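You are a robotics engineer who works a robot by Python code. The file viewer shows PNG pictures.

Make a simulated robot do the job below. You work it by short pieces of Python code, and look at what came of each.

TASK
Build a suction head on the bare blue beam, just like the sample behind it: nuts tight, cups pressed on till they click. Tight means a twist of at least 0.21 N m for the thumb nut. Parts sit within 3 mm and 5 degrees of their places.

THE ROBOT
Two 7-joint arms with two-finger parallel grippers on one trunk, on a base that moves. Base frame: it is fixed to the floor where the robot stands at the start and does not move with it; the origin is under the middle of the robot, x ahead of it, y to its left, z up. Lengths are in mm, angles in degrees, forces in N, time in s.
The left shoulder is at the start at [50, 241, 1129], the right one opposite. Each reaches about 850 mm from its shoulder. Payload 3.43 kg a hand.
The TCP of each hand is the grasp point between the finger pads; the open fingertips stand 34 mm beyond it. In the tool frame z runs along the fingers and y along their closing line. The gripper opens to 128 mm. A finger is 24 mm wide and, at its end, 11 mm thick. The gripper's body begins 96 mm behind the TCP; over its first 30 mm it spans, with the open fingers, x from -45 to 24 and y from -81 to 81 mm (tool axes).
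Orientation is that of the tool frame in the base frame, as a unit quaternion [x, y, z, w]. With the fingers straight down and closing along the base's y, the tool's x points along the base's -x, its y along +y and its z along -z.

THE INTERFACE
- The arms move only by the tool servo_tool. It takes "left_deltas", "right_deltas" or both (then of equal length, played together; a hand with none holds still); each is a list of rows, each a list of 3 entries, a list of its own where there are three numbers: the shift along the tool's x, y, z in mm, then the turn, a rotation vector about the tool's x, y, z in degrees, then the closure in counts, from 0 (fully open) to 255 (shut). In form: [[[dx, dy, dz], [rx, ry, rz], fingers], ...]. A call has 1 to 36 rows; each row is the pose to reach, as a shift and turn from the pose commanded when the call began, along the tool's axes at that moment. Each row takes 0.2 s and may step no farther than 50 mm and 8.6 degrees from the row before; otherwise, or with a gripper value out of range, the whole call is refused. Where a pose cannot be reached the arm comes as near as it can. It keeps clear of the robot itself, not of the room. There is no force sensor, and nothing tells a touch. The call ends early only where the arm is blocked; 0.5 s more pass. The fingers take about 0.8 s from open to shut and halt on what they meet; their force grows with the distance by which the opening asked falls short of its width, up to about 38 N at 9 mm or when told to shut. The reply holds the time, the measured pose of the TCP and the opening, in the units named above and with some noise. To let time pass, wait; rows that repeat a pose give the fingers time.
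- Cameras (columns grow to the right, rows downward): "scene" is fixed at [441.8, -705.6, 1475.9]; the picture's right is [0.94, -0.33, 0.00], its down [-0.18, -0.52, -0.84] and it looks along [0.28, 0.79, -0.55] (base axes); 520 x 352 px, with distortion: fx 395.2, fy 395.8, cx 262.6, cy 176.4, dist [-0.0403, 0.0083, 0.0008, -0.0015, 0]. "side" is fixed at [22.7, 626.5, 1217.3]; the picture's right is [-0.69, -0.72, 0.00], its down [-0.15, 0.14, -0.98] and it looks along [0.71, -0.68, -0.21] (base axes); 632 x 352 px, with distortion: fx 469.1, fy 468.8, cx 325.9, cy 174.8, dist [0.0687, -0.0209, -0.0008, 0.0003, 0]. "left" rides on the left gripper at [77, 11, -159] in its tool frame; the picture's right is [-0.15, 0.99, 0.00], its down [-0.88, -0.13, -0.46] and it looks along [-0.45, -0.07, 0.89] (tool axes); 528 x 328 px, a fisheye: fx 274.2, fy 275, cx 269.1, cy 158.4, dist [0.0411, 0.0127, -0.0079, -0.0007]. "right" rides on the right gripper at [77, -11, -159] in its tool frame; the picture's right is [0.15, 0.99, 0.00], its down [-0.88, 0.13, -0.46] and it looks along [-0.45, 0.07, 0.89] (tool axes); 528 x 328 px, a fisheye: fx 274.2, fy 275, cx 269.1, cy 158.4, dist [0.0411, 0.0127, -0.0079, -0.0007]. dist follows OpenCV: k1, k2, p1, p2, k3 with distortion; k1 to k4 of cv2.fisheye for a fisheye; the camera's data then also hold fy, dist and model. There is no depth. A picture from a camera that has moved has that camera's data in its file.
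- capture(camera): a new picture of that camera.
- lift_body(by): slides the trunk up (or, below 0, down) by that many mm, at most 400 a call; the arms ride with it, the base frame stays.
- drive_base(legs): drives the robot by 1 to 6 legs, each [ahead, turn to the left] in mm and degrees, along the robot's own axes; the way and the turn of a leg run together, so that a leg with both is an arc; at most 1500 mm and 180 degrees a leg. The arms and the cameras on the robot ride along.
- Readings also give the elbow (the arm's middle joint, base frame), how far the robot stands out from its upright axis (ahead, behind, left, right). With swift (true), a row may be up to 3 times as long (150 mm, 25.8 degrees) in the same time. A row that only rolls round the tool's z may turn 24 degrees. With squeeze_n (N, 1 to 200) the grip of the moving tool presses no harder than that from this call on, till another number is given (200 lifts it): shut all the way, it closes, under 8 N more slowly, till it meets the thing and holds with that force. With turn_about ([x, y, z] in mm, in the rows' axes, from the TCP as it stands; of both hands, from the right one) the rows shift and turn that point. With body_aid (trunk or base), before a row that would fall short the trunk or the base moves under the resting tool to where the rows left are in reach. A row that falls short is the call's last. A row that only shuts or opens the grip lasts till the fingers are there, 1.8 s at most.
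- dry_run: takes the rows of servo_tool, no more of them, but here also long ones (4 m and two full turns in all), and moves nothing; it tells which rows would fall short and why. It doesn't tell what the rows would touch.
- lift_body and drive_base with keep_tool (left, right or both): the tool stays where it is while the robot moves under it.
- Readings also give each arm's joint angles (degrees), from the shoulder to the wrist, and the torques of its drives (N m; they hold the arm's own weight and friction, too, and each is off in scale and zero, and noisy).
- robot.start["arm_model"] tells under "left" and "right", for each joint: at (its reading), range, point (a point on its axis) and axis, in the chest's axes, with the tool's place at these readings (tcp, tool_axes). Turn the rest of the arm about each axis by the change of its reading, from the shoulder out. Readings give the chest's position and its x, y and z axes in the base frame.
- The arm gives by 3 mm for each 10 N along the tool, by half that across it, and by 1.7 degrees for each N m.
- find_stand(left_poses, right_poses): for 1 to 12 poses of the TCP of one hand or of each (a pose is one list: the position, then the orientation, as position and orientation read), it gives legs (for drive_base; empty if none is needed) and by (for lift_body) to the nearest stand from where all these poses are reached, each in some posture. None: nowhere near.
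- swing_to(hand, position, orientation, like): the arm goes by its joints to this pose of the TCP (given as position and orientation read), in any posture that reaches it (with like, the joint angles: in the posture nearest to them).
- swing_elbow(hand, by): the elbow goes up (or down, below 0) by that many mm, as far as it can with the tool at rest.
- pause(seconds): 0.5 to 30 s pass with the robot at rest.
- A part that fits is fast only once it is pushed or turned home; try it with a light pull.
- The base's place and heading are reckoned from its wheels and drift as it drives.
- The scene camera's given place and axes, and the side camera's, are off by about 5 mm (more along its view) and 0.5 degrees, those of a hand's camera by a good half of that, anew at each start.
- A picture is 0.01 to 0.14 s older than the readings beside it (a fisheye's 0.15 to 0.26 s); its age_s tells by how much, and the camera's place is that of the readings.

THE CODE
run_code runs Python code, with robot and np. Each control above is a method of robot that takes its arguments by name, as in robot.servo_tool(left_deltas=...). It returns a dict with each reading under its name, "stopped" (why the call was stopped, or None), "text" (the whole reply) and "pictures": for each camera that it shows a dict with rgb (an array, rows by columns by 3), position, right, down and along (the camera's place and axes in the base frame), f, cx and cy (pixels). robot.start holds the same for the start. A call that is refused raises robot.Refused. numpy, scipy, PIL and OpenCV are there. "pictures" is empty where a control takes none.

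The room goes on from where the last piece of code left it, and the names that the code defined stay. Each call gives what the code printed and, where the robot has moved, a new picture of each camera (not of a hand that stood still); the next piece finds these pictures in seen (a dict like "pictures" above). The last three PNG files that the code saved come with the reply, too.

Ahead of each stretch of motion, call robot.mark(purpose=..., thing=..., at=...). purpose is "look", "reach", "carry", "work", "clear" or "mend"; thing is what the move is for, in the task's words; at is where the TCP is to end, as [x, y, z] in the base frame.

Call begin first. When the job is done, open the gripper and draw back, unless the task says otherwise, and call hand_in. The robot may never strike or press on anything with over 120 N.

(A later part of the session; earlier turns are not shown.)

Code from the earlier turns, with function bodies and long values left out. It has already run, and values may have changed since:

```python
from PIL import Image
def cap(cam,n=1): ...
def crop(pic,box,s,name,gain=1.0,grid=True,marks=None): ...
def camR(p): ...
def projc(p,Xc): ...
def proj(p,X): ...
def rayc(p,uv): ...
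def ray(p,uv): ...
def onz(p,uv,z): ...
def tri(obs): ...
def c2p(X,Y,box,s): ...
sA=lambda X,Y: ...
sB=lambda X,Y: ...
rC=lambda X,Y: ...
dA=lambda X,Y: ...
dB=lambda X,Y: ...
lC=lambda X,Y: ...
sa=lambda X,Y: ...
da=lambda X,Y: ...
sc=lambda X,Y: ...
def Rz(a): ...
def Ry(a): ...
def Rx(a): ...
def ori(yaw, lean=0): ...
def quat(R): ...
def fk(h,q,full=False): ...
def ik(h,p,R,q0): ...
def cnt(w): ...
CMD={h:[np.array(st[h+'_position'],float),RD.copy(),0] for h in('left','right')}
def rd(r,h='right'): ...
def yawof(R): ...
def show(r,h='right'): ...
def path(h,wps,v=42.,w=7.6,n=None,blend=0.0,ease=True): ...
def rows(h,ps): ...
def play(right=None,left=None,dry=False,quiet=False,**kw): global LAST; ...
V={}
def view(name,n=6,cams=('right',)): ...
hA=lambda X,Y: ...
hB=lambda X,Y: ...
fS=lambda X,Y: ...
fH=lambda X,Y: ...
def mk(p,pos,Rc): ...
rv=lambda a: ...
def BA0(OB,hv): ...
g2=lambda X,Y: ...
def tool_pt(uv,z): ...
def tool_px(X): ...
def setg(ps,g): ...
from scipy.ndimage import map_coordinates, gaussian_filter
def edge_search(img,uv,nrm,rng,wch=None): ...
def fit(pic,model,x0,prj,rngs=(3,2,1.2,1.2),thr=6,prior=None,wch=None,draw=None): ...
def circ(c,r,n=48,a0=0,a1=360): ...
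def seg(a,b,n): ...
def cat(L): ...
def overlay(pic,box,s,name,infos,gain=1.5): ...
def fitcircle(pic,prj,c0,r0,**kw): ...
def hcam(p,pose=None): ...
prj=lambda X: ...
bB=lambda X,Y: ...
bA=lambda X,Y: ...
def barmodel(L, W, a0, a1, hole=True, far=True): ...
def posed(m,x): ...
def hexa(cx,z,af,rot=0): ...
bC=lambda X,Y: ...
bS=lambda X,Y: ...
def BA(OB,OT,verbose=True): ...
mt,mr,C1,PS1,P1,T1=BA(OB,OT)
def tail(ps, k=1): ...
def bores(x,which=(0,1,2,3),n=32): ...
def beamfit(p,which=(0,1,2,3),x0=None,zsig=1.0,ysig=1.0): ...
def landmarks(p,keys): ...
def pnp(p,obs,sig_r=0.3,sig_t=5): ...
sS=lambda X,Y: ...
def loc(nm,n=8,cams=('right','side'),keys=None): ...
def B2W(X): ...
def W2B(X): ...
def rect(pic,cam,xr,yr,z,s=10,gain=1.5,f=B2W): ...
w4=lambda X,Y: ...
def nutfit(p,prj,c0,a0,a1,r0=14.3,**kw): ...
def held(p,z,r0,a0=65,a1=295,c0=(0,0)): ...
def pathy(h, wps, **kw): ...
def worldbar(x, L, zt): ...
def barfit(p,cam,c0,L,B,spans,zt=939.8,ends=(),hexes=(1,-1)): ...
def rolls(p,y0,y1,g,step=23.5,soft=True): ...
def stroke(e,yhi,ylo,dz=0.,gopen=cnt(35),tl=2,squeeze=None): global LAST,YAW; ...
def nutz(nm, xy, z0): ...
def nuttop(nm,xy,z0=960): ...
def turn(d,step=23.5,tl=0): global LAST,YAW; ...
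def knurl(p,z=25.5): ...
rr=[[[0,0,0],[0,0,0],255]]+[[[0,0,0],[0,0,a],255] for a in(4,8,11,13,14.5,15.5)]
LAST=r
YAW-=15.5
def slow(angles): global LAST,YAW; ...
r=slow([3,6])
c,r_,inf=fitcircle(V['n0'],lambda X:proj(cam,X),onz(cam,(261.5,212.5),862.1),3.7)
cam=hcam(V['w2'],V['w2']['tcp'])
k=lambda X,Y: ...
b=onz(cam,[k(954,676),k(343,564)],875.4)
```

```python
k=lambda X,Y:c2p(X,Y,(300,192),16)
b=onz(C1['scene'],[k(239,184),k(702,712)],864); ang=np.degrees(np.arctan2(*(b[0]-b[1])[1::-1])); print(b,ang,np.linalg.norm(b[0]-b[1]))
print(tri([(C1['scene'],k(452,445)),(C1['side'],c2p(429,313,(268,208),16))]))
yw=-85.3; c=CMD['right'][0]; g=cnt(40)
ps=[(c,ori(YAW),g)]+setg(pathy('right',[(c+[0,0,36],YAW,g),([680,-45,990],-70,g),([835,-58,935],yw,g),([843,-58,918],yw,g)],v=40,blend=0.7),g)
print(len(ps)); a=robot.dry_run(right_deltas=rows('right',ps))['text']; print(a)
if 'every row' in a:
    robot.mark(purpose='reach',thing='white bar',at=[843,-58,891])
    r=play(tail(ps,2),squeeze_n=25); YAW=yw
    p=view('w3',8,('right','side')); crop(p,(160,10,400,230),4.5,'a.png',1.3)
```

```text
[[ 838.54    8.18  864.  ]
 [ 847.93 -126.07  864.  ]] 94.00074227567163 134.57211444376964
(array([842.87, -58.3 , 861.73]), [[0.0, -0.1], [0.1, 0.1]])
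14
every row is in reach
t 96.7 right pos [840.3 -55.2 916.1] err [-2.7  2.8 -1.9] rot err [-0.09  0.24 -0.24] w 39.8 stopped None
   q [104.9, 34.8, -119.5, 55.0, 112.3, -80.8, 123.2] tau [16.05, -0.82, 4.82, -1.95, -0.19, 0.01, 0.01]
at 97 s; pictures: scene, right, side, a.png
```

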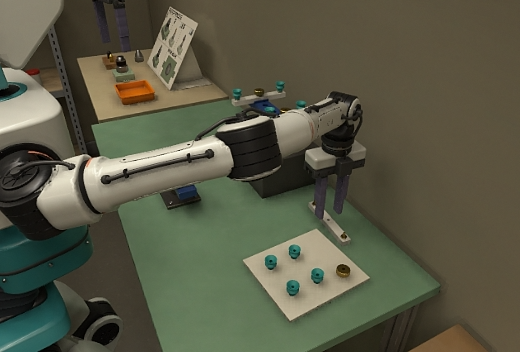

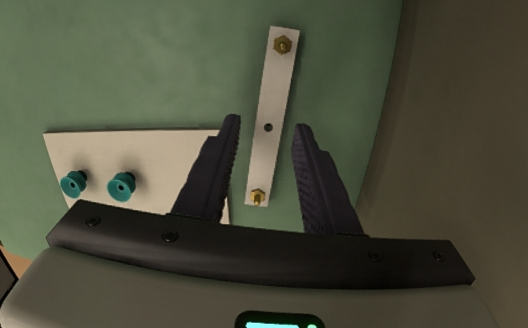

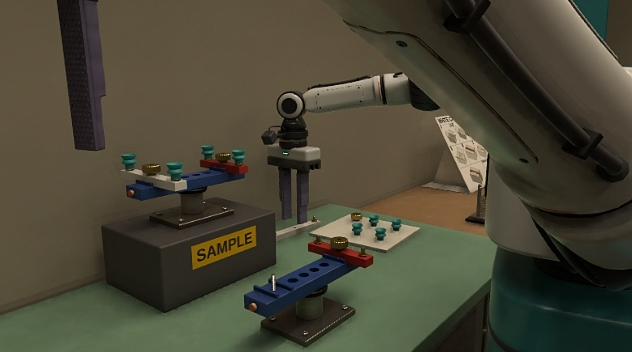

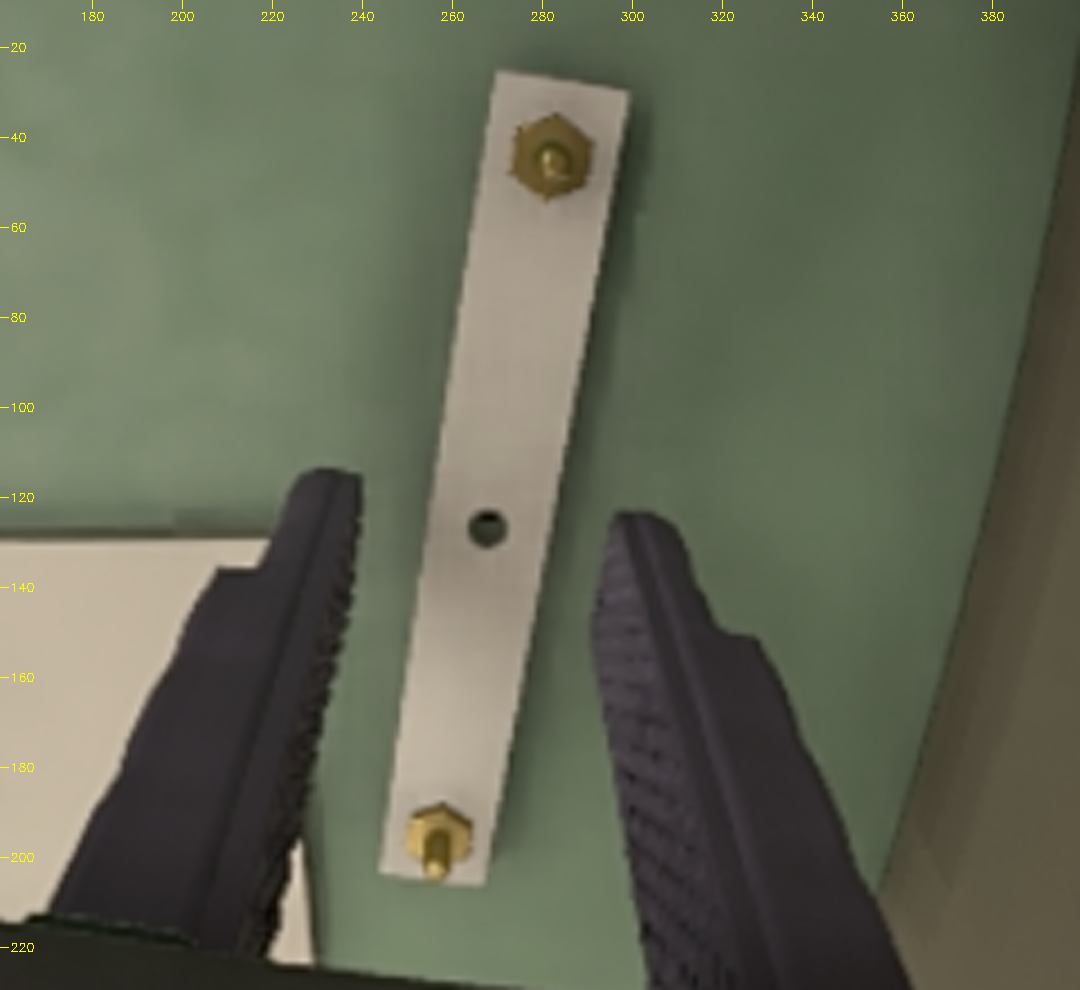

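```python
def toolbar(p,L,B,x0,spans,hole=True,name='a.png',zs=3.0):
    S=[]
    for a,b in spans:
        for s_ in(1,-1): S.append(seg([a,s_*10.93,0],[b,s_*10.93,0],max(3,int((b-a)/2))))
    S+=[seg([L/2,-9,0],[L/2,9,0],12),seg([-L/2,-9.5,0],[-L/2,-4.5,0],5),seg([-L/2,5.5,0],[-L/2,9.5,0],5)]
    if hole: S.append(circ([0,0,0],3.5,24))
    m=cat(S)
    x,inf=fit(p,lambda x:posed(m,x),x0,tool_px,rngs=(3,2,1.2,1),prior=lambda x:np.r_[(x[2]-x0[2])/zs,x[3]/0.2,x[4]/0.3])
    print('bar in tool',x,round(inf['mad'],3),inf['n'],inf['N'])
    if name: overlay(p,(220,10,330,225),5,name,[inf])
    return x
p=V['w3']; h=tool_pt((267.8,126.8),54.5); print(h)
x=toolbar(p,160,67.5,[h[0],h[1],54.5,0,0,0.7],[(-75,75)])
ob=landmarks(p,['cuph1','cuph3']); print(ob)
```

```text
[-2.39  1.54 54.5 ]
bar in tool [-3.04  1.82 55.07 -1.87  0.71  0.28] 0.134 196 196
{'cuph1': (np.float64(72.28670372658115), np.float64(184.7015566456799)), 'cuph3': (np.float64(120.65870919706862), np.float64(187.3344556737106))}
at 97 s; pictures: a.png
```

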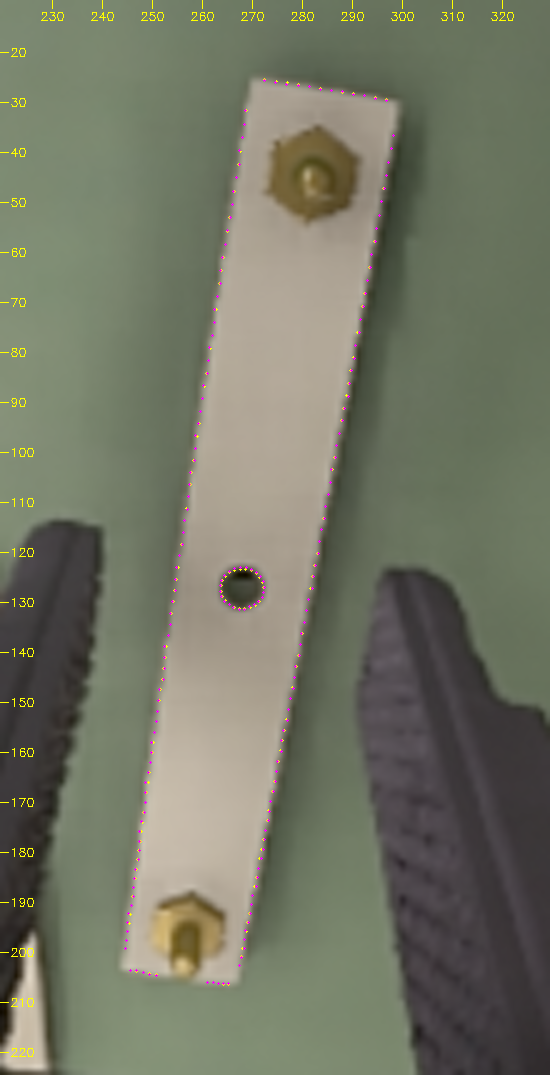

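```python
c,R_,_=CMD['right']; e=c+R_@np.array([-2.4,1.6,26.9]); YAW=-85.6
ps=setg(path('right',[(e,ori(YAW),0)],v=12),cnt(33))+[(e,ori(YAW),255)]
r=play(ps)
p=view('w4',8,('right','side'))
x=toolbar(p,160,67.5,[0,0,27.8,0,0,0],[(-75,-20),(20,75)])
```

```text
t 98.8 right pos [843.3 -61.9 888.5] err [-1.49 -1.64 -2.6 ] rot err [-0.01  0.16  0.06] w 21.6 stopped None
   q [102.9, 34.7, -121.4, 54.4, 113.1, -77.5, 122.3] tau [16.05, -0.94, 4.88, -1.86, -0.1, 0.0, 0.08]
bar in tool [ 1.58  0.   27.41 -0.04  0.82  0.09] 0.14 154 154
at 99 s; pictures: scene, right, side, a.png
```

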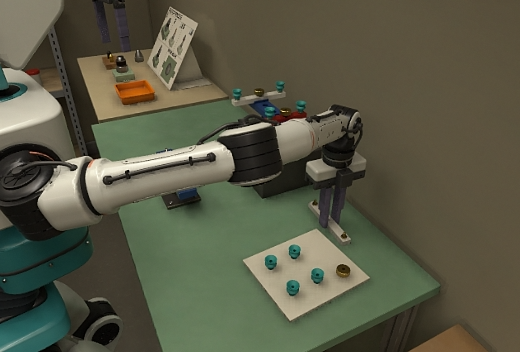

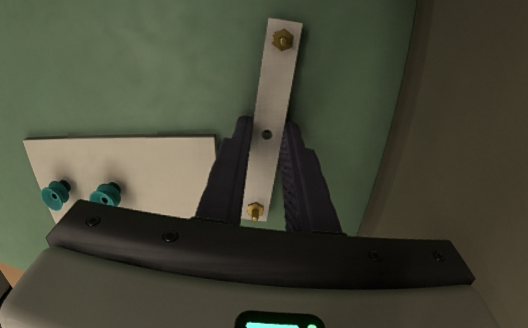

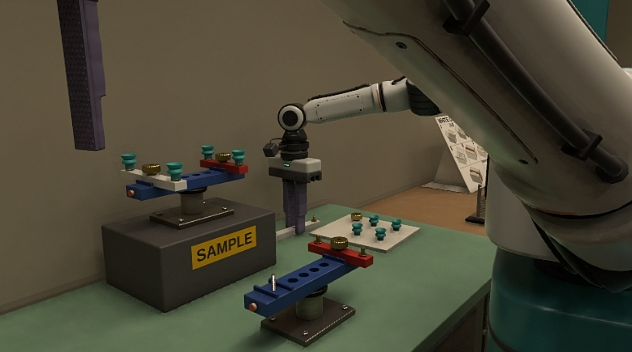

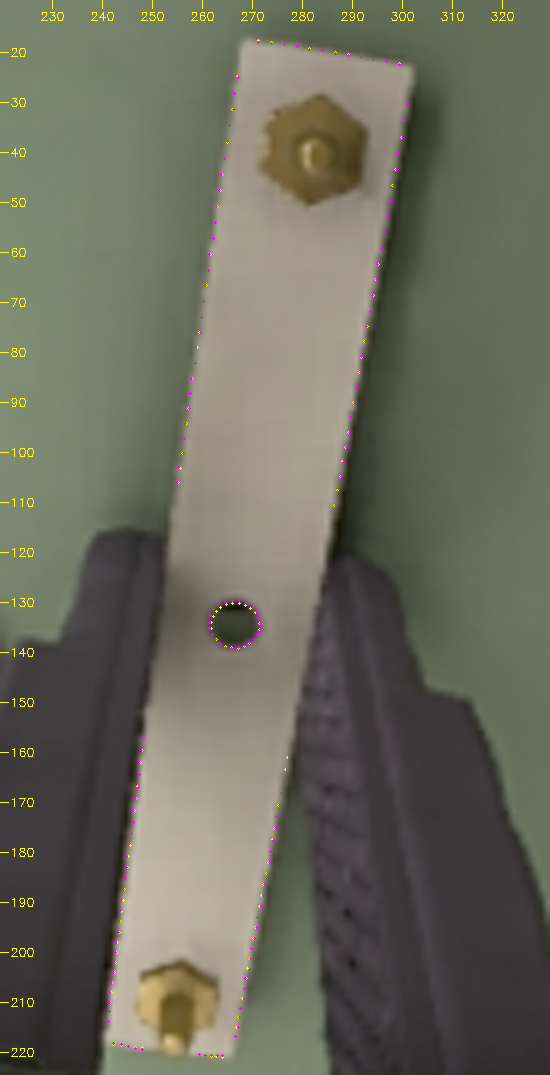

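```python
def toolbar2(p,L,B,x0,spans,name=None):
    S=[]
    for a,b in spans:
        for s_ in(1,-1): S.append(seg([a,s_*11,0],[b,s_*11,0],max(3,int((b-a)/2))))
    S+=[seg([L/2,-9,0],[L/2,9,0],12),seg([-L/2,-9.5,0],[-L/2,-4.5,0],6),seg([-L/2,5.5,0],[-L/2,9.5,0],6)]
    m=cat(S)
    x,inf=fit(p,lambda x:posed(m,x),x0,tool_px,rngs=(2,1.2,1),prior=lambda x:np.r_[x[3]/0.02,x[4]/0.02])
    hh=[fit(p,lambda y:posed(cat(hexa(0,0,y[2])),np.r_[y[0],y[1],x[2]-2.6,0,0,0]),[x[0]+s_*B,x[1],12.5],tool_px,rngs=(1.5,1,1))[0] for s_ in(1,-1)]
    c,r_,i2=fitcircle(p,tool_px,x[:3],3.5)
    print('outline',x,round(inf['mad'],3),'hex',hh,'mid',(hh[0]+hh[1])/2,'hole',c,round(r_,2)); return x
x=toolbar2(V['w4'],160.2,67.5,[1.6,0,27.4,0,0,0],[(-75,-20),(20,75)])
SL=np.array([509.1,259.7,0]); HX=1.3
c=CMD['right'][0]; e=SL-ori(8)@np.array([HX,0,0])
ps=pathy('right',[(c+[0,0,40],-84,255),([690,-50,1005],-48,255),([560,130,1020],-8,255),(e+[0,0,1015],8,255),(e+[0,0,995],8,255)],v=40,blend=0.7)
print(len(ps)); a=robot.dry_run(right_deltas=rows('right',ps))['text']; print(a)
if 'every row' in a:
    robot.mark(purpose='carry',thing='white bar',at=[510.4,259.9,969])
    r=play(tail(ps,2)); YAW=8
    t,R=loc('w5',keys=['h1','h2','h3','h4']); p=V['w5']
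    x=toolbar2(p,160.2,67.5,[1.6,0,27.4,0,0,0],[(-75,-20),(20,75)])
    print('hole bottom',t+R@[x[0],x[1],x[2]+13.6],'stud',SL)
    crop(p,(100,10,340,230),4.5,'a.png',1.4); crop(V['w5_side'],(215,225,345,305),9,'b.png',1.5)
```

```text
outline [ 1.54  0.08 28.55 -0.    0.01  0.14] 0.138 hex [array([68.77,  0.38, 13.01]), array([-65.94,   0.17,  13.26])] mid [ 1.42  0.27 13.13] hole [ 1.37 -0.07 28.55] 3.7
18
every row is in reach
t 102.9 right pos [509.2 260.1 993.7] err [-1.19  0.22 -1.3 ] rot err [ 0.34  0.02 -0.2 ] w 21.6 stopped None
   q [114.1, -1.4, -101.3, 80.6, 115.8, -82.8, 92.8] tau [12.83, 3.34, 6.26, -2.59, -0.15, -0.02, -0.01]
 pnp [508.76 259.82 995.12] d(read) [-0.44 -0.28  1.42 -0.18 -0.02  0.12] d(cmd) [-1.63 -0.06  0.12] [ 0.16  0.   -0.08] res 0.09
outline [ 1.52  0.1  28.65  0.    0.    0.07] 0.143 hex [array([68.3 ,  0.37, 13.07]), array([-66.06,  -0.  ,  12.93])] mid [ 1.12  0.18 13.  ] hole [ 1.55  0.13 28.65] 3.63
hole bottom [507.24 259.83 952.87] stud [509.1 259.7   0. ]
at 103 s; pictures: scene, right, side, a.png, b.png
```

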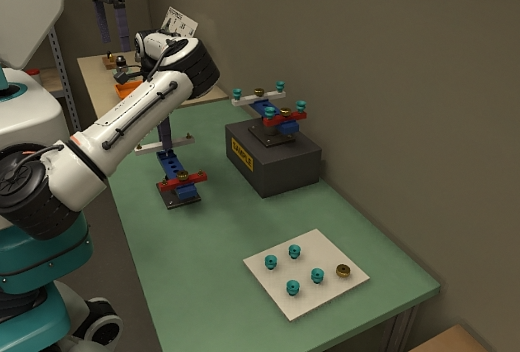

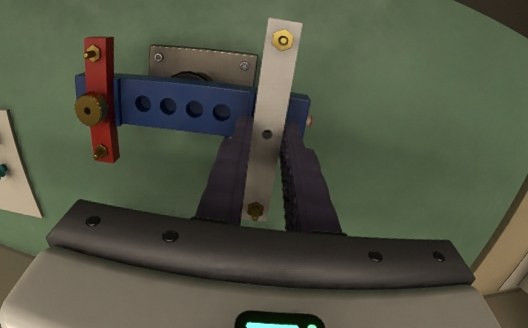

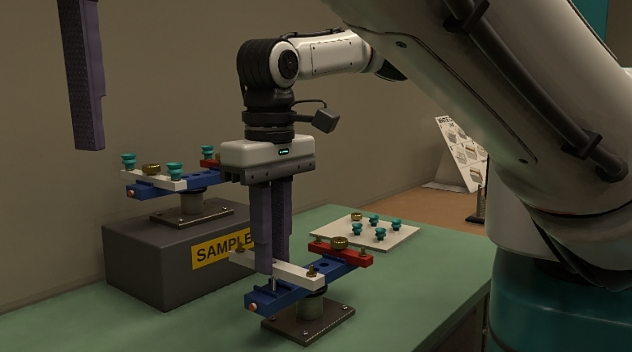

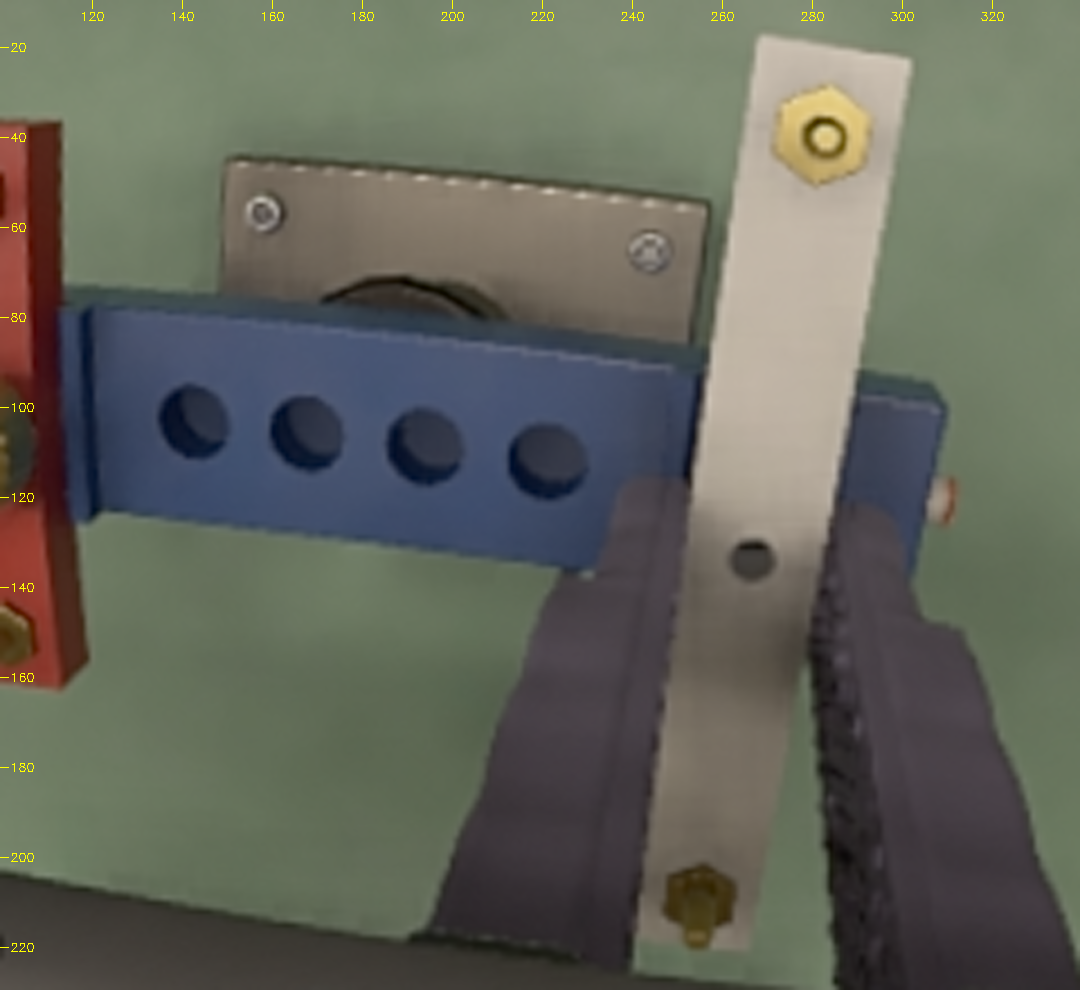

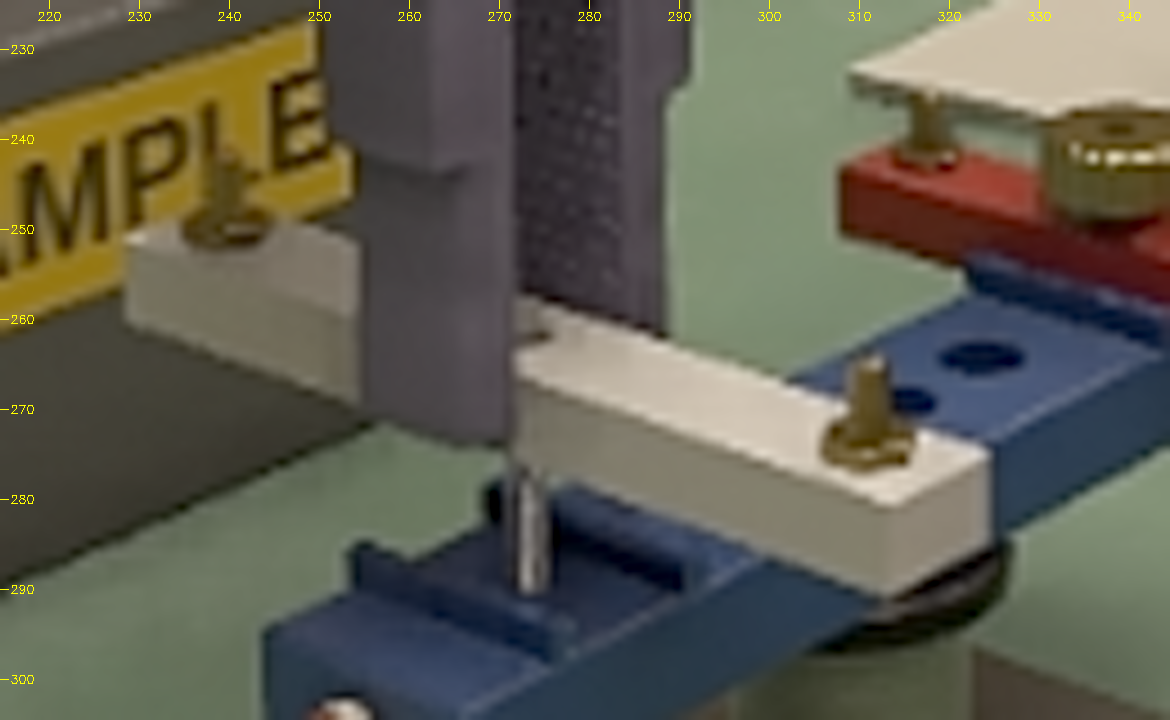

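```python
t,R=V['w5']['pose']; print(proj(C1['side'],[t+R@[1.4+67.3,0.1,15.2],t+R@[1.4-67.3,0.1,15.2],[508.85,259.6,940]]).ravel(), c2p(873,358,(215,225),9),c2p(225,155,(215,225),9))
c=CMD['right'][0]; e=c+[1.45,-0.35,0]
ps=path('right',[(e+[0,0,-1.5],ori(8.05),255),(e+[0,0,-6],ori(8.05),255)],v=2.5,blend=0.3)
r=play(tail(ps,2)); YAW=8.05
t,R=loc('w6',keys=['h1','h2','h3','h4']); print('hole bottom',t+R@[1.45,0.1,42.2])
crop(V['w6_side'],(215,225,345,305),9,'b.png',1.5)
```

```text
[311.33 265.19 239.37 242.1  273.1  280.15] (311.5, 264.27777777777777) (239.5, 241.72222222222223)
t 104.4 right pos [510.  259.  986.8] err [-1.84 -0.53 -2.2 ] rot err [ 0.34  0.02 -0.25] w 21.6 stopped None
   q [114.5, -1.4, -102.7, 80.8, 116.4, -81.6, 92.3] tau [13.27, 3.06, 6.24, -2.96, -0.07, -0.17, -0.04]
 pnp [511.23 259.08 988.4 ] d(read) [ 1.23  0.08  1.6  -0.14 -0.02  0.03] d(cmd) [-0.61 -0.45 -0.6 ] [ 0.2   0.   -0.23] res 0.06
hole bottom [509.78 259.13 946.2 ]
at 104 s; pictures: scene, right, side, b.png
```

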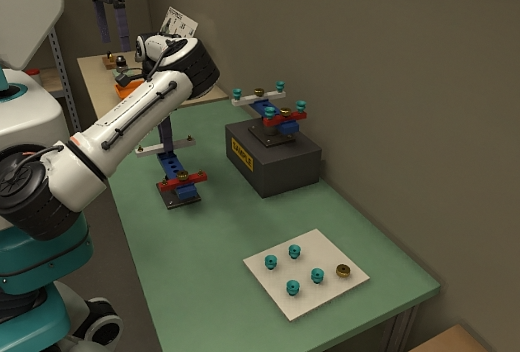

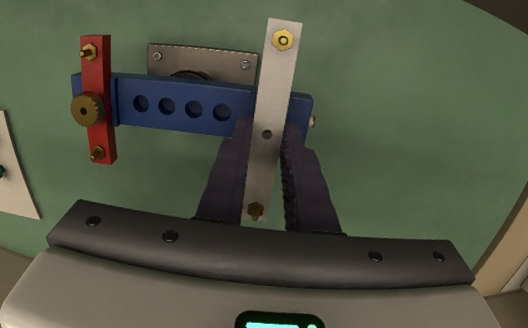

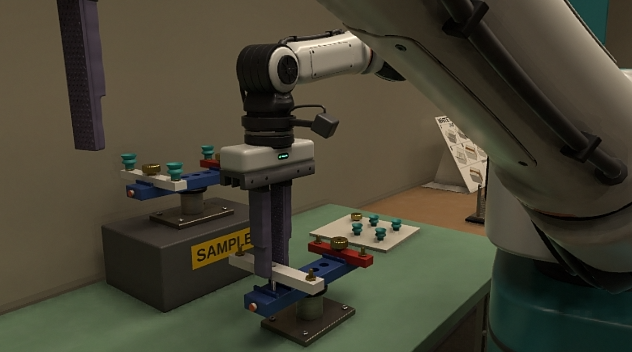

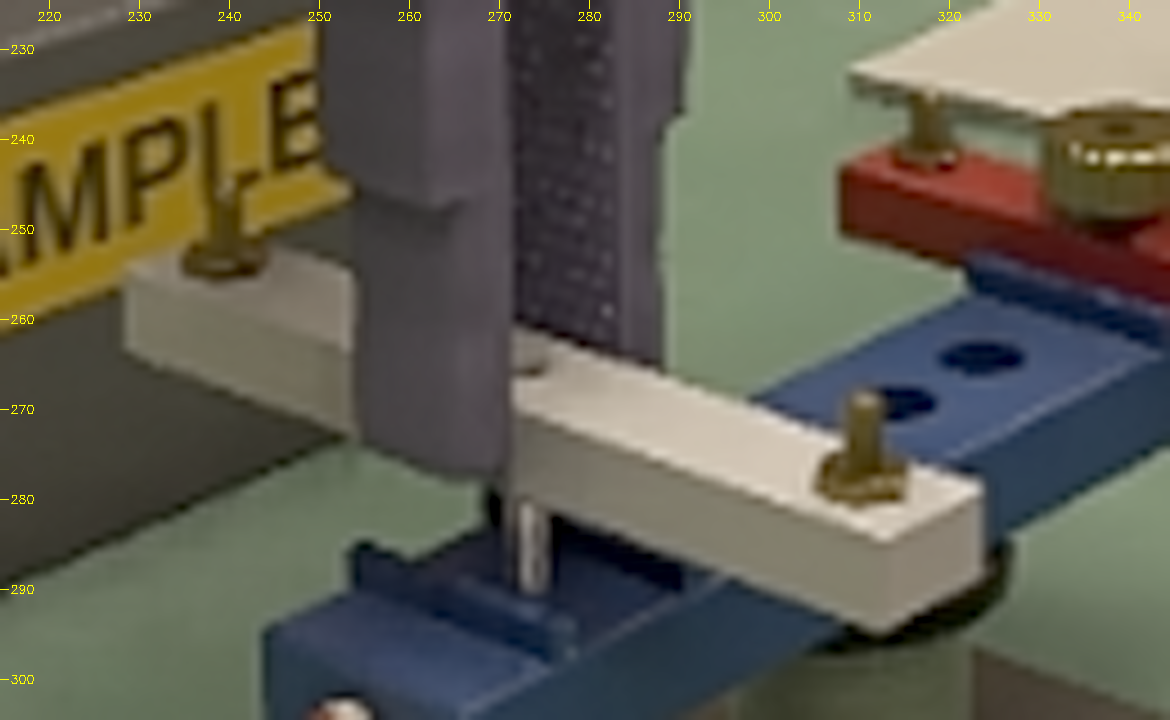

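```python
c=CMD['right'][0]; e=np.array([c[0]-0.8,c[1]+0.4,970.2])
ps=path('right',[(np.r_[e[:2],c[2]-4],ori(8.1),255),(e,ori(8.1),255)],v=6,blend=0.3)
r=play(tail(ps,1)); YAW=8.1
t,R=loc('w7',keys=['h1','h2','h3','h4']); print('hole bottom',t+R@[1.45,0.1,42.2])
crop(V['w7_side'],(215,235,345,315),9,'b.png',1.5)
```

```text
t 106.1 right pos [509.5 260.  968.3] err [-1.54  0.07 -1.9 ] rot err [ 0.34  0.02 -0.3 ] w 21.6 stopped None
   q [112.8, -1.5, -103.7, 81.9, 114.8, -79.9, 93.2] tau [12.67, 2.6, 6.12, -2.56, -0.06, -0.18, -0.07]
 pnp [509.76 259.44 970.86] d(read) [ 0.26 -0.56  2.56 -0.19 -0.02  0.12] d(cmd) [-1.28 -0.49  0.66] [ 0.15  0.   -0.19] res 0.07
hole bottom [508.31 259.45 928.66]
at 106 s; pictures: scene, right, side, b.png
```

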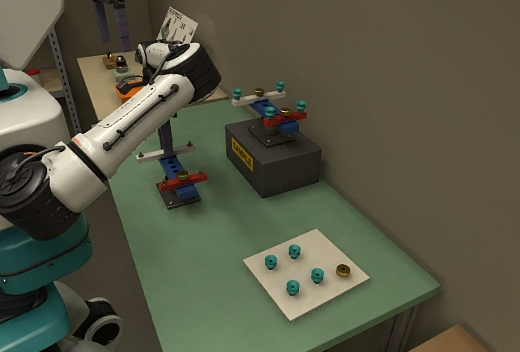

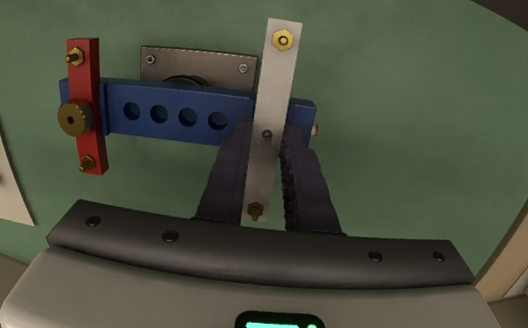

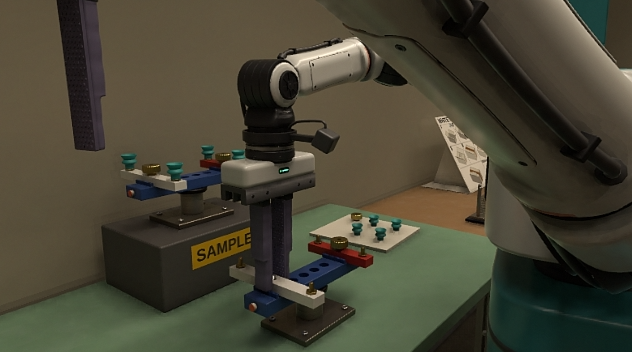

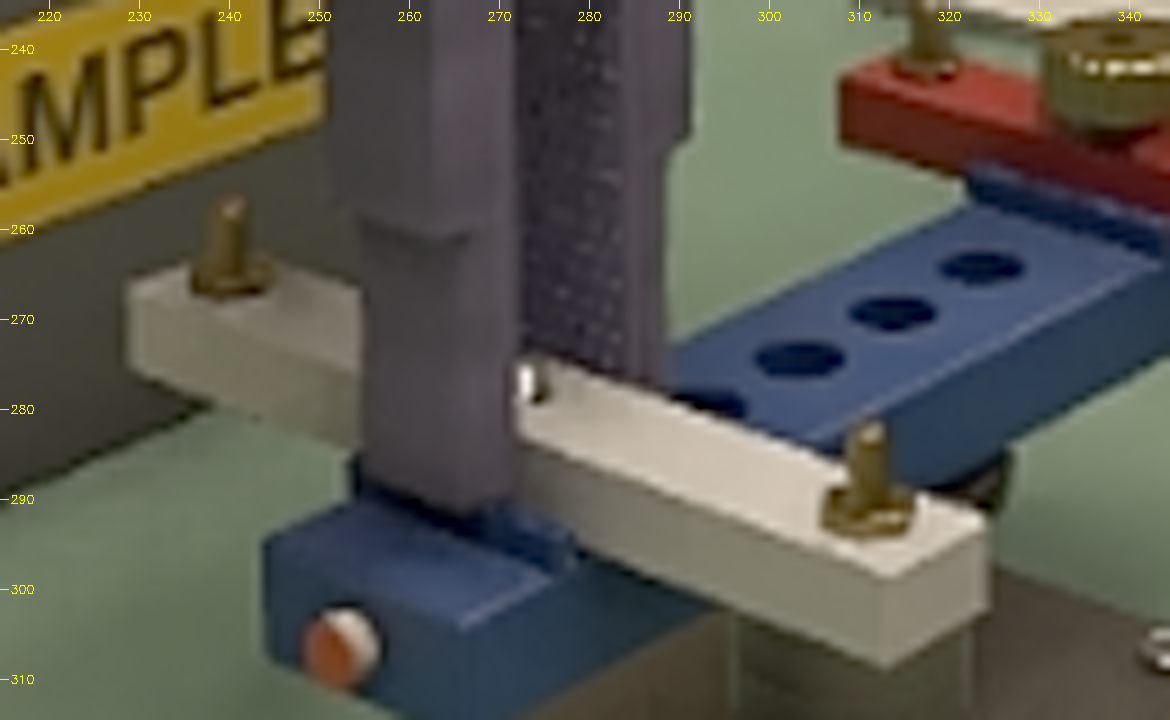

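```python
robot.mark(purpose='clear',thing='white bar',at=CMD['right'][0].round(1).tolist())
c,R_,_=CMD['right']; g=cnt(40)
r=play([(c,R_,g)])
t,R=loc('w8',keys=['h1','h2','h3','h4']); p=V['w8']; cam=hcam(p,p['pose'])
x,i1=barfit(p,cam,[508.5,259.5],160,67.5,[(-76,-24),(24,76)],ends=(1,-1))
overlay(p,(210,10,340,230),5,'a.png',[i1]); crop(V['w8_side'],(215,235,345,315),9,'b.png',1.5)
crop(p,(252,120,282,150),24,'c.png',1.3)
```

```text
t 106.9 right pos [509.5 260.  968.2] err [-1.54  0.07 -2.  ] rot err [ 0.23  0.02 -0.3 ] w 40.7 stopped None
   q [112.8, -1.5, -103.7, 81.9, 114.8, -79.9, 93.2] tau [12.99, 2.26, 5.98, -2.4, -0.09, -0.07, -0.01]
drop h1 7.65 0.04
 pnp [509.8  259.45 970.42] d(read) [ 0.3  -0.55  2.22 -0.05 -0.01  0.05] d(cmd) [-1.24 -0.48  0.22] [ 0.18  0.01 -0.25] res 0.03
bar [508.48 259.58   7.74] 0.271 171 204
at 107 s; pictures: scene, right, side, a.png, b.png, c.png
```

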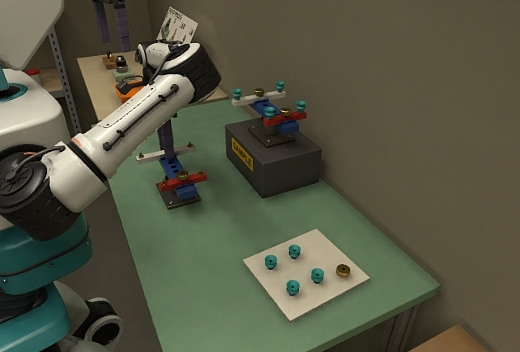

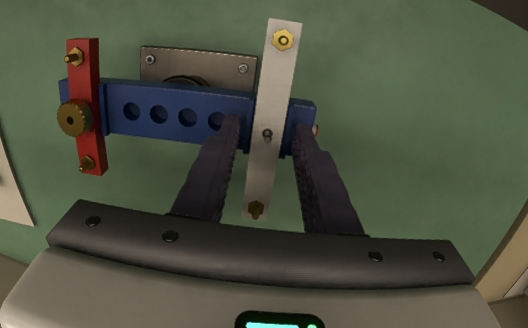

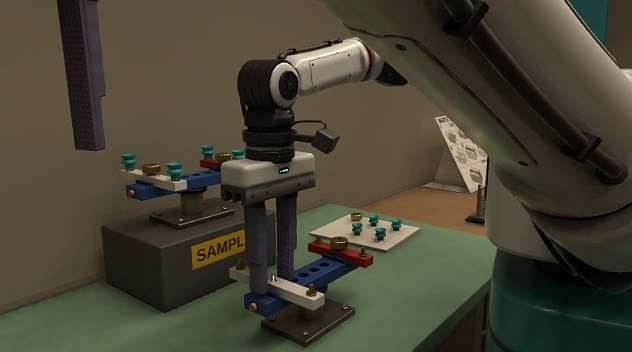

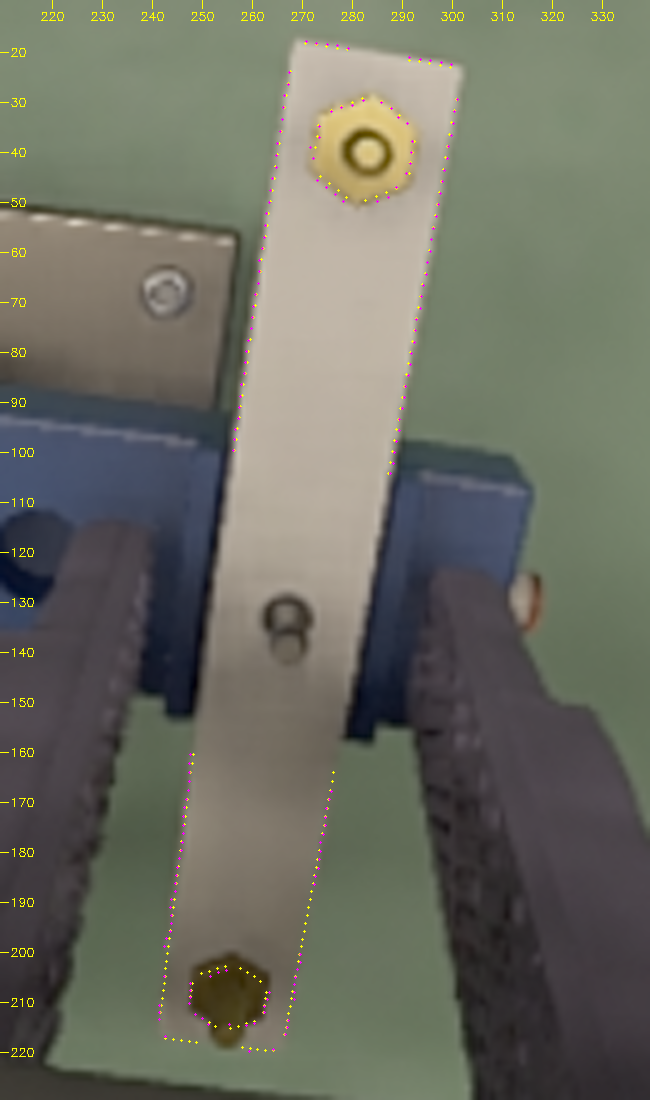

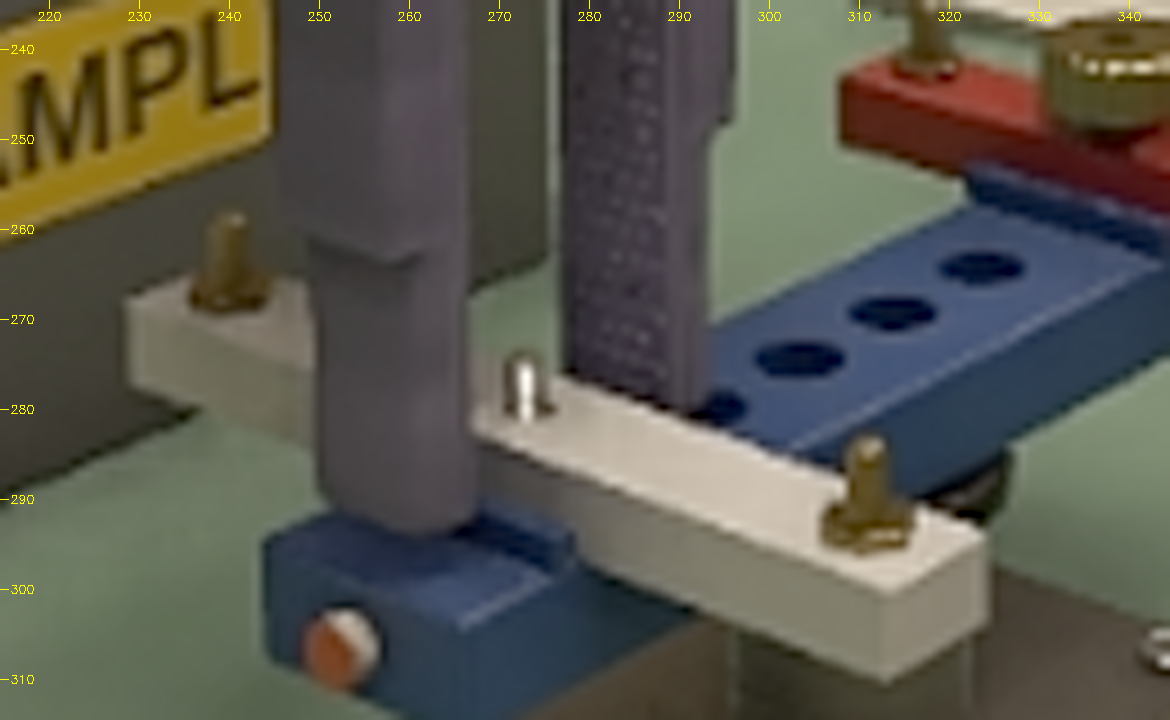

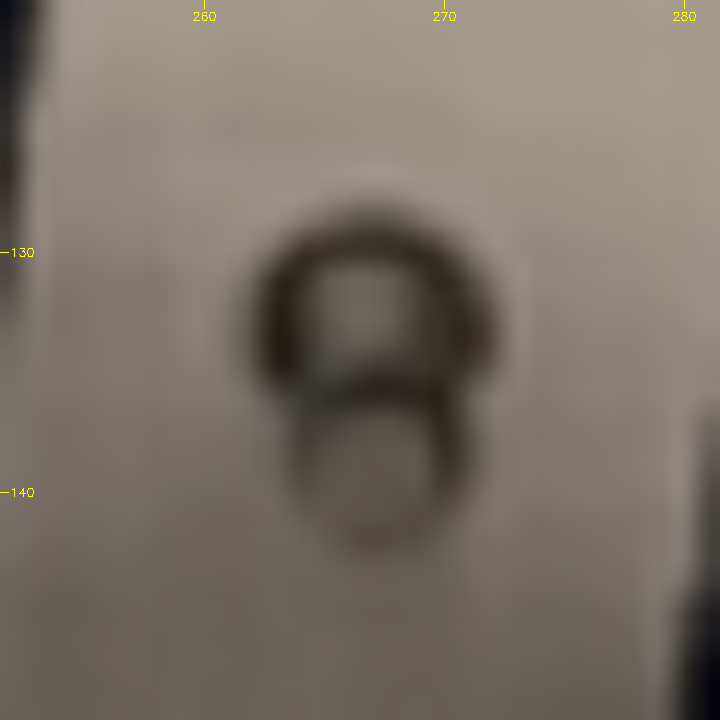

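```python
cam=hcam(V['w8'],V['w8']['pose']); print('studL',onz(cam,(266.9,139.1),949.5), tri([(cam,(266.9,139.1)),(C1['side'],c2p(524,356,(215,235),9))]))
c=CMD['right'][0]; g=cnt(40); N2=np.array([794.4,-220.4,0])
ps=setg(pathy('right',[(c+[0,0,45],9,g),([640,20,1010],32,g),(N2+[-6,8,945],58,g),(N2+[0,0,924],60,g)],v=42,blend=0.7),g)
print(len(ps)); a=robot.dry_run(right_deltas=rows('right',ps))['text']; print(a)
if 'every row' in a:
    robot.mark(purpose='reach',thing='thumb nut',at=[794.4,-220.4,899])
    r=play(tail(ps,2),squeeze_n=20); YAW=60
    p=view('m0',8,('right',)); cam=hcam(p,p['tcp'])
    ob=landmarks(p,['cuph1','cuph2','cuph3','cuph4'])
    c,r_,inf=nutfit(p,lambda X:proj(cam,X),P1['nut2'],60-115,60+115); print(c,r_,inf['mad']); ob['nut2']=tuple(proj(cam,c)[0])
    t,R=pnp(p,ob); print(list(ob),'nut in tool',R.T@(P1['nut2']-t), 'direct',tool_pt(ob['nut2'],t[2]-P1['nut2'][2]))
    overlay(p,(230,95,305,155),12,'a.png',[inf])
```

```text
studL [508.81 259.68 949.5 ] (array([509.1 , 259.79, 948.86]), [[0.0, 0.0], [0.0, 0.0]])
17
every row is in reach
t 110.9 right pos [ 792.2 -221.3  921.1] err [-2.2 -0.9 -2.9] rot err [0.36 0.07 0.16] w 40.7 stopped None
   q [105.9, 65.6, -108.5, 77.6, 97.5, -87.3, -26.7] tau [10.43, -2.24, 6.44, -0.8, -0.23, 0.01, -0.02]
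[ 793.42 -220.04  872.1 ] 13.979441930782071 0.14979336585809208
 pnp [ 792.86 -221.98  921.62] d(read) [ 0.66 -0.68  0.52 -0.04 -0.13  0.12] d(cmd) [-1.54 -1.58 -2.38] [ 0.32 -0.06  0.28] res 0.24
['cuph1', 'cuph2', 'cuph3', 'cuph4', 'nut2'] nut in tool [-1.84 -0.64 49.53] direct [-1.66 -0.61 49.52]
at 111 s; pictures: scene, right, side, a.png
```

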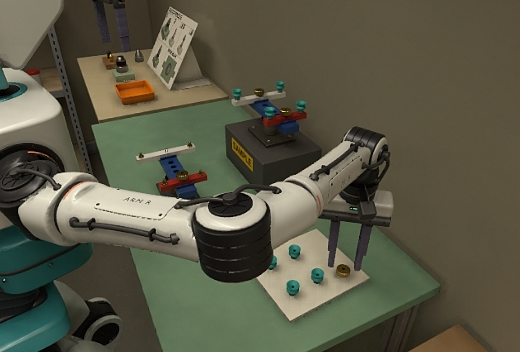

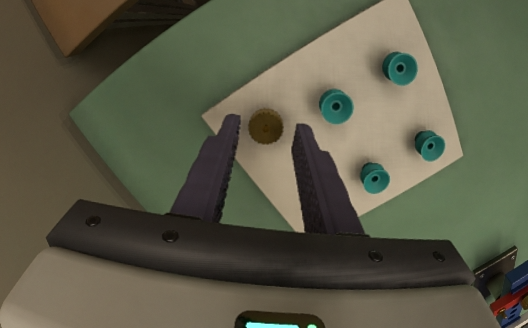

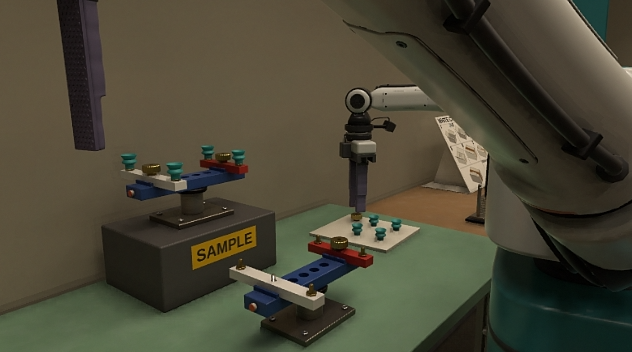

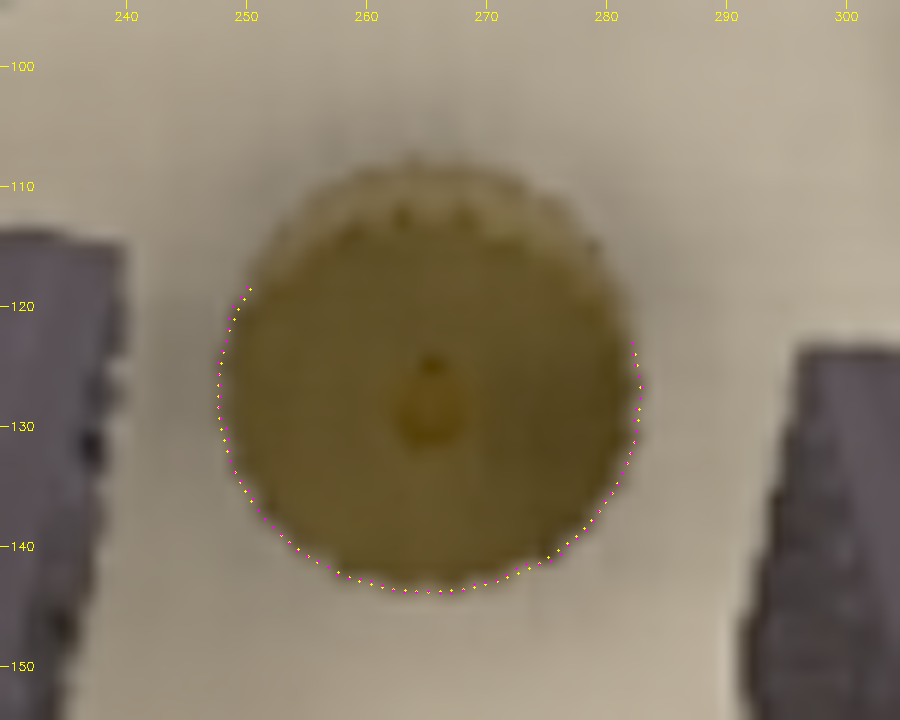

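```python
c,R_,_=CMD['right']; e=c+R_@np.array([-1.7,-0.5,24.0])
r=play(setg(path('right',[(e,R_,0)],v=12),cnt(34))+[(e,R_,255)])
p=view('m1',6,('right',)); ob=landmarks(p,['cuph1','cuph2','cuph3','cuph4']); t,R=pnp(p,ob); NZ=t[2]-872.25; print('nut top in tool',NZ)
c_,r_,inf=held(p,NZ,13.7,115,245); print('centre x',c_[0]-r_+13.5)
SL=np.array([508.85,259.7,0])
if 24<r['right_grip_width']<29 and abs(c_[0]-r_+13.5)<2.5:
    c=CMD['right'][0]
    ps=pathy('right',[(c+[0,0,40],68,255),([650,10,1015],130,255),(SL+[6,-10,1022],190,255),(SL+[0,0,998],196,255)],v=42,w=8.2,blend=0.8)
    print(len(ps)); a=robot.dry_run(right_deltas=rows('right',ps))['text']; print(a)
    if 'every row' in a:
        robot.mark(purpose='carry',thing='thumb nut',at=[508.9,259.7,987])
        r=play(tail(ps,2)); YAW=196
        t,R=loc('m2',keys=['h1','h2','h3','h4']); p=V['m2']
        c2,r2,inf2=fitcircle(p,tool_px,[0,0,NZ],3.0); c3,r3,inf3=nutfit(p,tool_px,[0,0,NZ],0,360,13.2); print('hole',c2,r2,inf2['mad'],'rim',c3,r3,inf3['mad'])
        print('nut bottom',t+R@[c2[0],c2[1],NZ+17.6],'stud',SL)
        overlay(p,(200,20,440,220),4.5,'a.png',[inf2,inf3]); crop(V['m2_side'],(235,245,315,300),13,'b.png',1.5)
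```

```text
t 113.3 right pos [ 797.  -217.9  897.7] err [ 1.32  1.28 -2.3 ] rot err [ 0.31 -0.08  0.  ] w 26.4 stopped None
   q [102.7, 64.6, -108.6, 76.5, 97.1, -84.1, -26.8] tau [11.26, -2.27, 6.42, -0.58, -0.05, -0.12, -0.01]
 pnp [ 796.79 -218.88  897.1 ] d(read) [-0.21 -0.98 -0.6   0.13 -0.    0.05] d(cmd) [ 1.11  0.3  -2.9 ] [ 0.44 -0.09  0.06] res 0.13
nut top in tool 24.846555522816402
held [ 2.75  0.28 24.85] 13.101362251630198 0.2037828264029946 71
centre x 3.1439216522095155
at 113 s; pictures: scene, right, side
```

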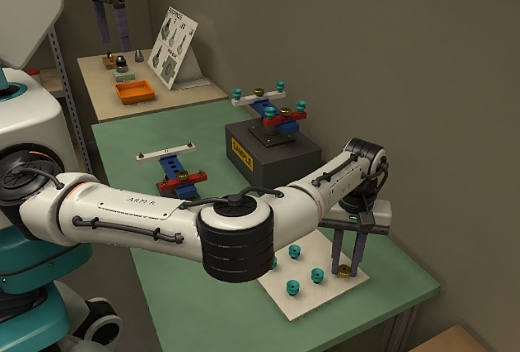

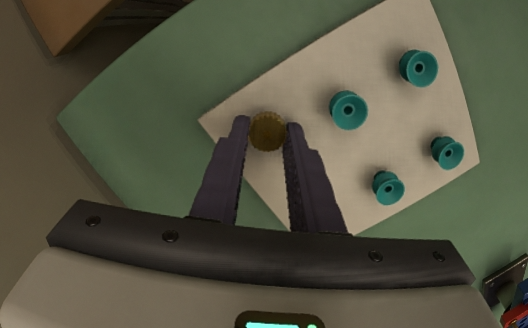

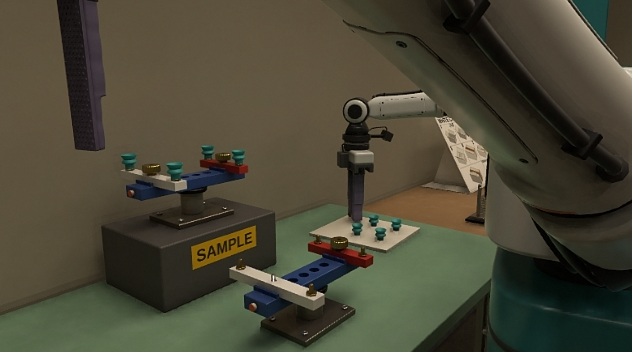

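```python
c=CMD['right'][0]; e=SL-ori(196)@np.array([2.9,0.1,0])
ps=pathy('right',[(c+[0,0,40],68,255),([650,10,1015],130,255),(e+[6,-10,1020],190,255),(e+[0,0,995.5],196,255)],v=42,w=8.2,blend=0.8)
print(len(ps)); a=robot.dry_run(right_deltas=rows('right',ps))['text']; print(a)
if 'every row' in a:
    robot.mark(purpose='carry',thing='thumb nut',at=[506.1,258.9,986])
    r=play(tail(ps,2)); YAW=196
    t,R=loc('m2',keys=['h1','h2','h3','h4']); p=V['m2']
    c2,r2,inf2=fitcircle(p,tool_px,[2.9,0,NZ],3.0); c3,r3,inf3=nutfit(p,tool_px,[2.9,0,NZ],0,360,13.2); print('hole',c2,r2,inf2['mad'],'rim',c3,r3,inf3['mad'])
    print('nut bottom',t+R@[c2[0],c2[1],NZ+17.6],'stud',SL)
    overlay(p,(200,20,440,220),4.5,'a.png',[inf2,inf3]); crop(V['m2_side'],(235,245,315,300),13,'b.png',1.5)
```

```text
19
every row is in reach
t 117.6 right pos [506.6 258.3 994.9] err [ 0.57 -0.7  -0.6 ] rot err [ 0.11  0.02 -0.02] w 26.4 stopped None
   q [106.9, -0.4, -92.0, 81.3, 107.0, -90.4, -91.9] tau [13.01, 2.38, 6.78, -1.34, -0.22, 0.01, 0.04]
drop h1 7.56 0.14
 pnp [507.07 258.46 995.99] d(read) [ 0.47  0.16  1.09 -0.08 -0.01 -0.17] d(cmd) [ 1.04 -0.54  0.49] [ 0.03  0.   -0.18] res 0.08
hole [ 2.85 -0.08 24.85] 3.141261523498223 0.045407325538174434 rim [ 3.12 -0.01 24.85] 12.932435095133265 0.1494535136808381
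nut bottom [509.8  259.33 953.54] stud [508.85 259.7    0.  ]
at 118 s; pictures: scene, right, side, a.png, b.png
```

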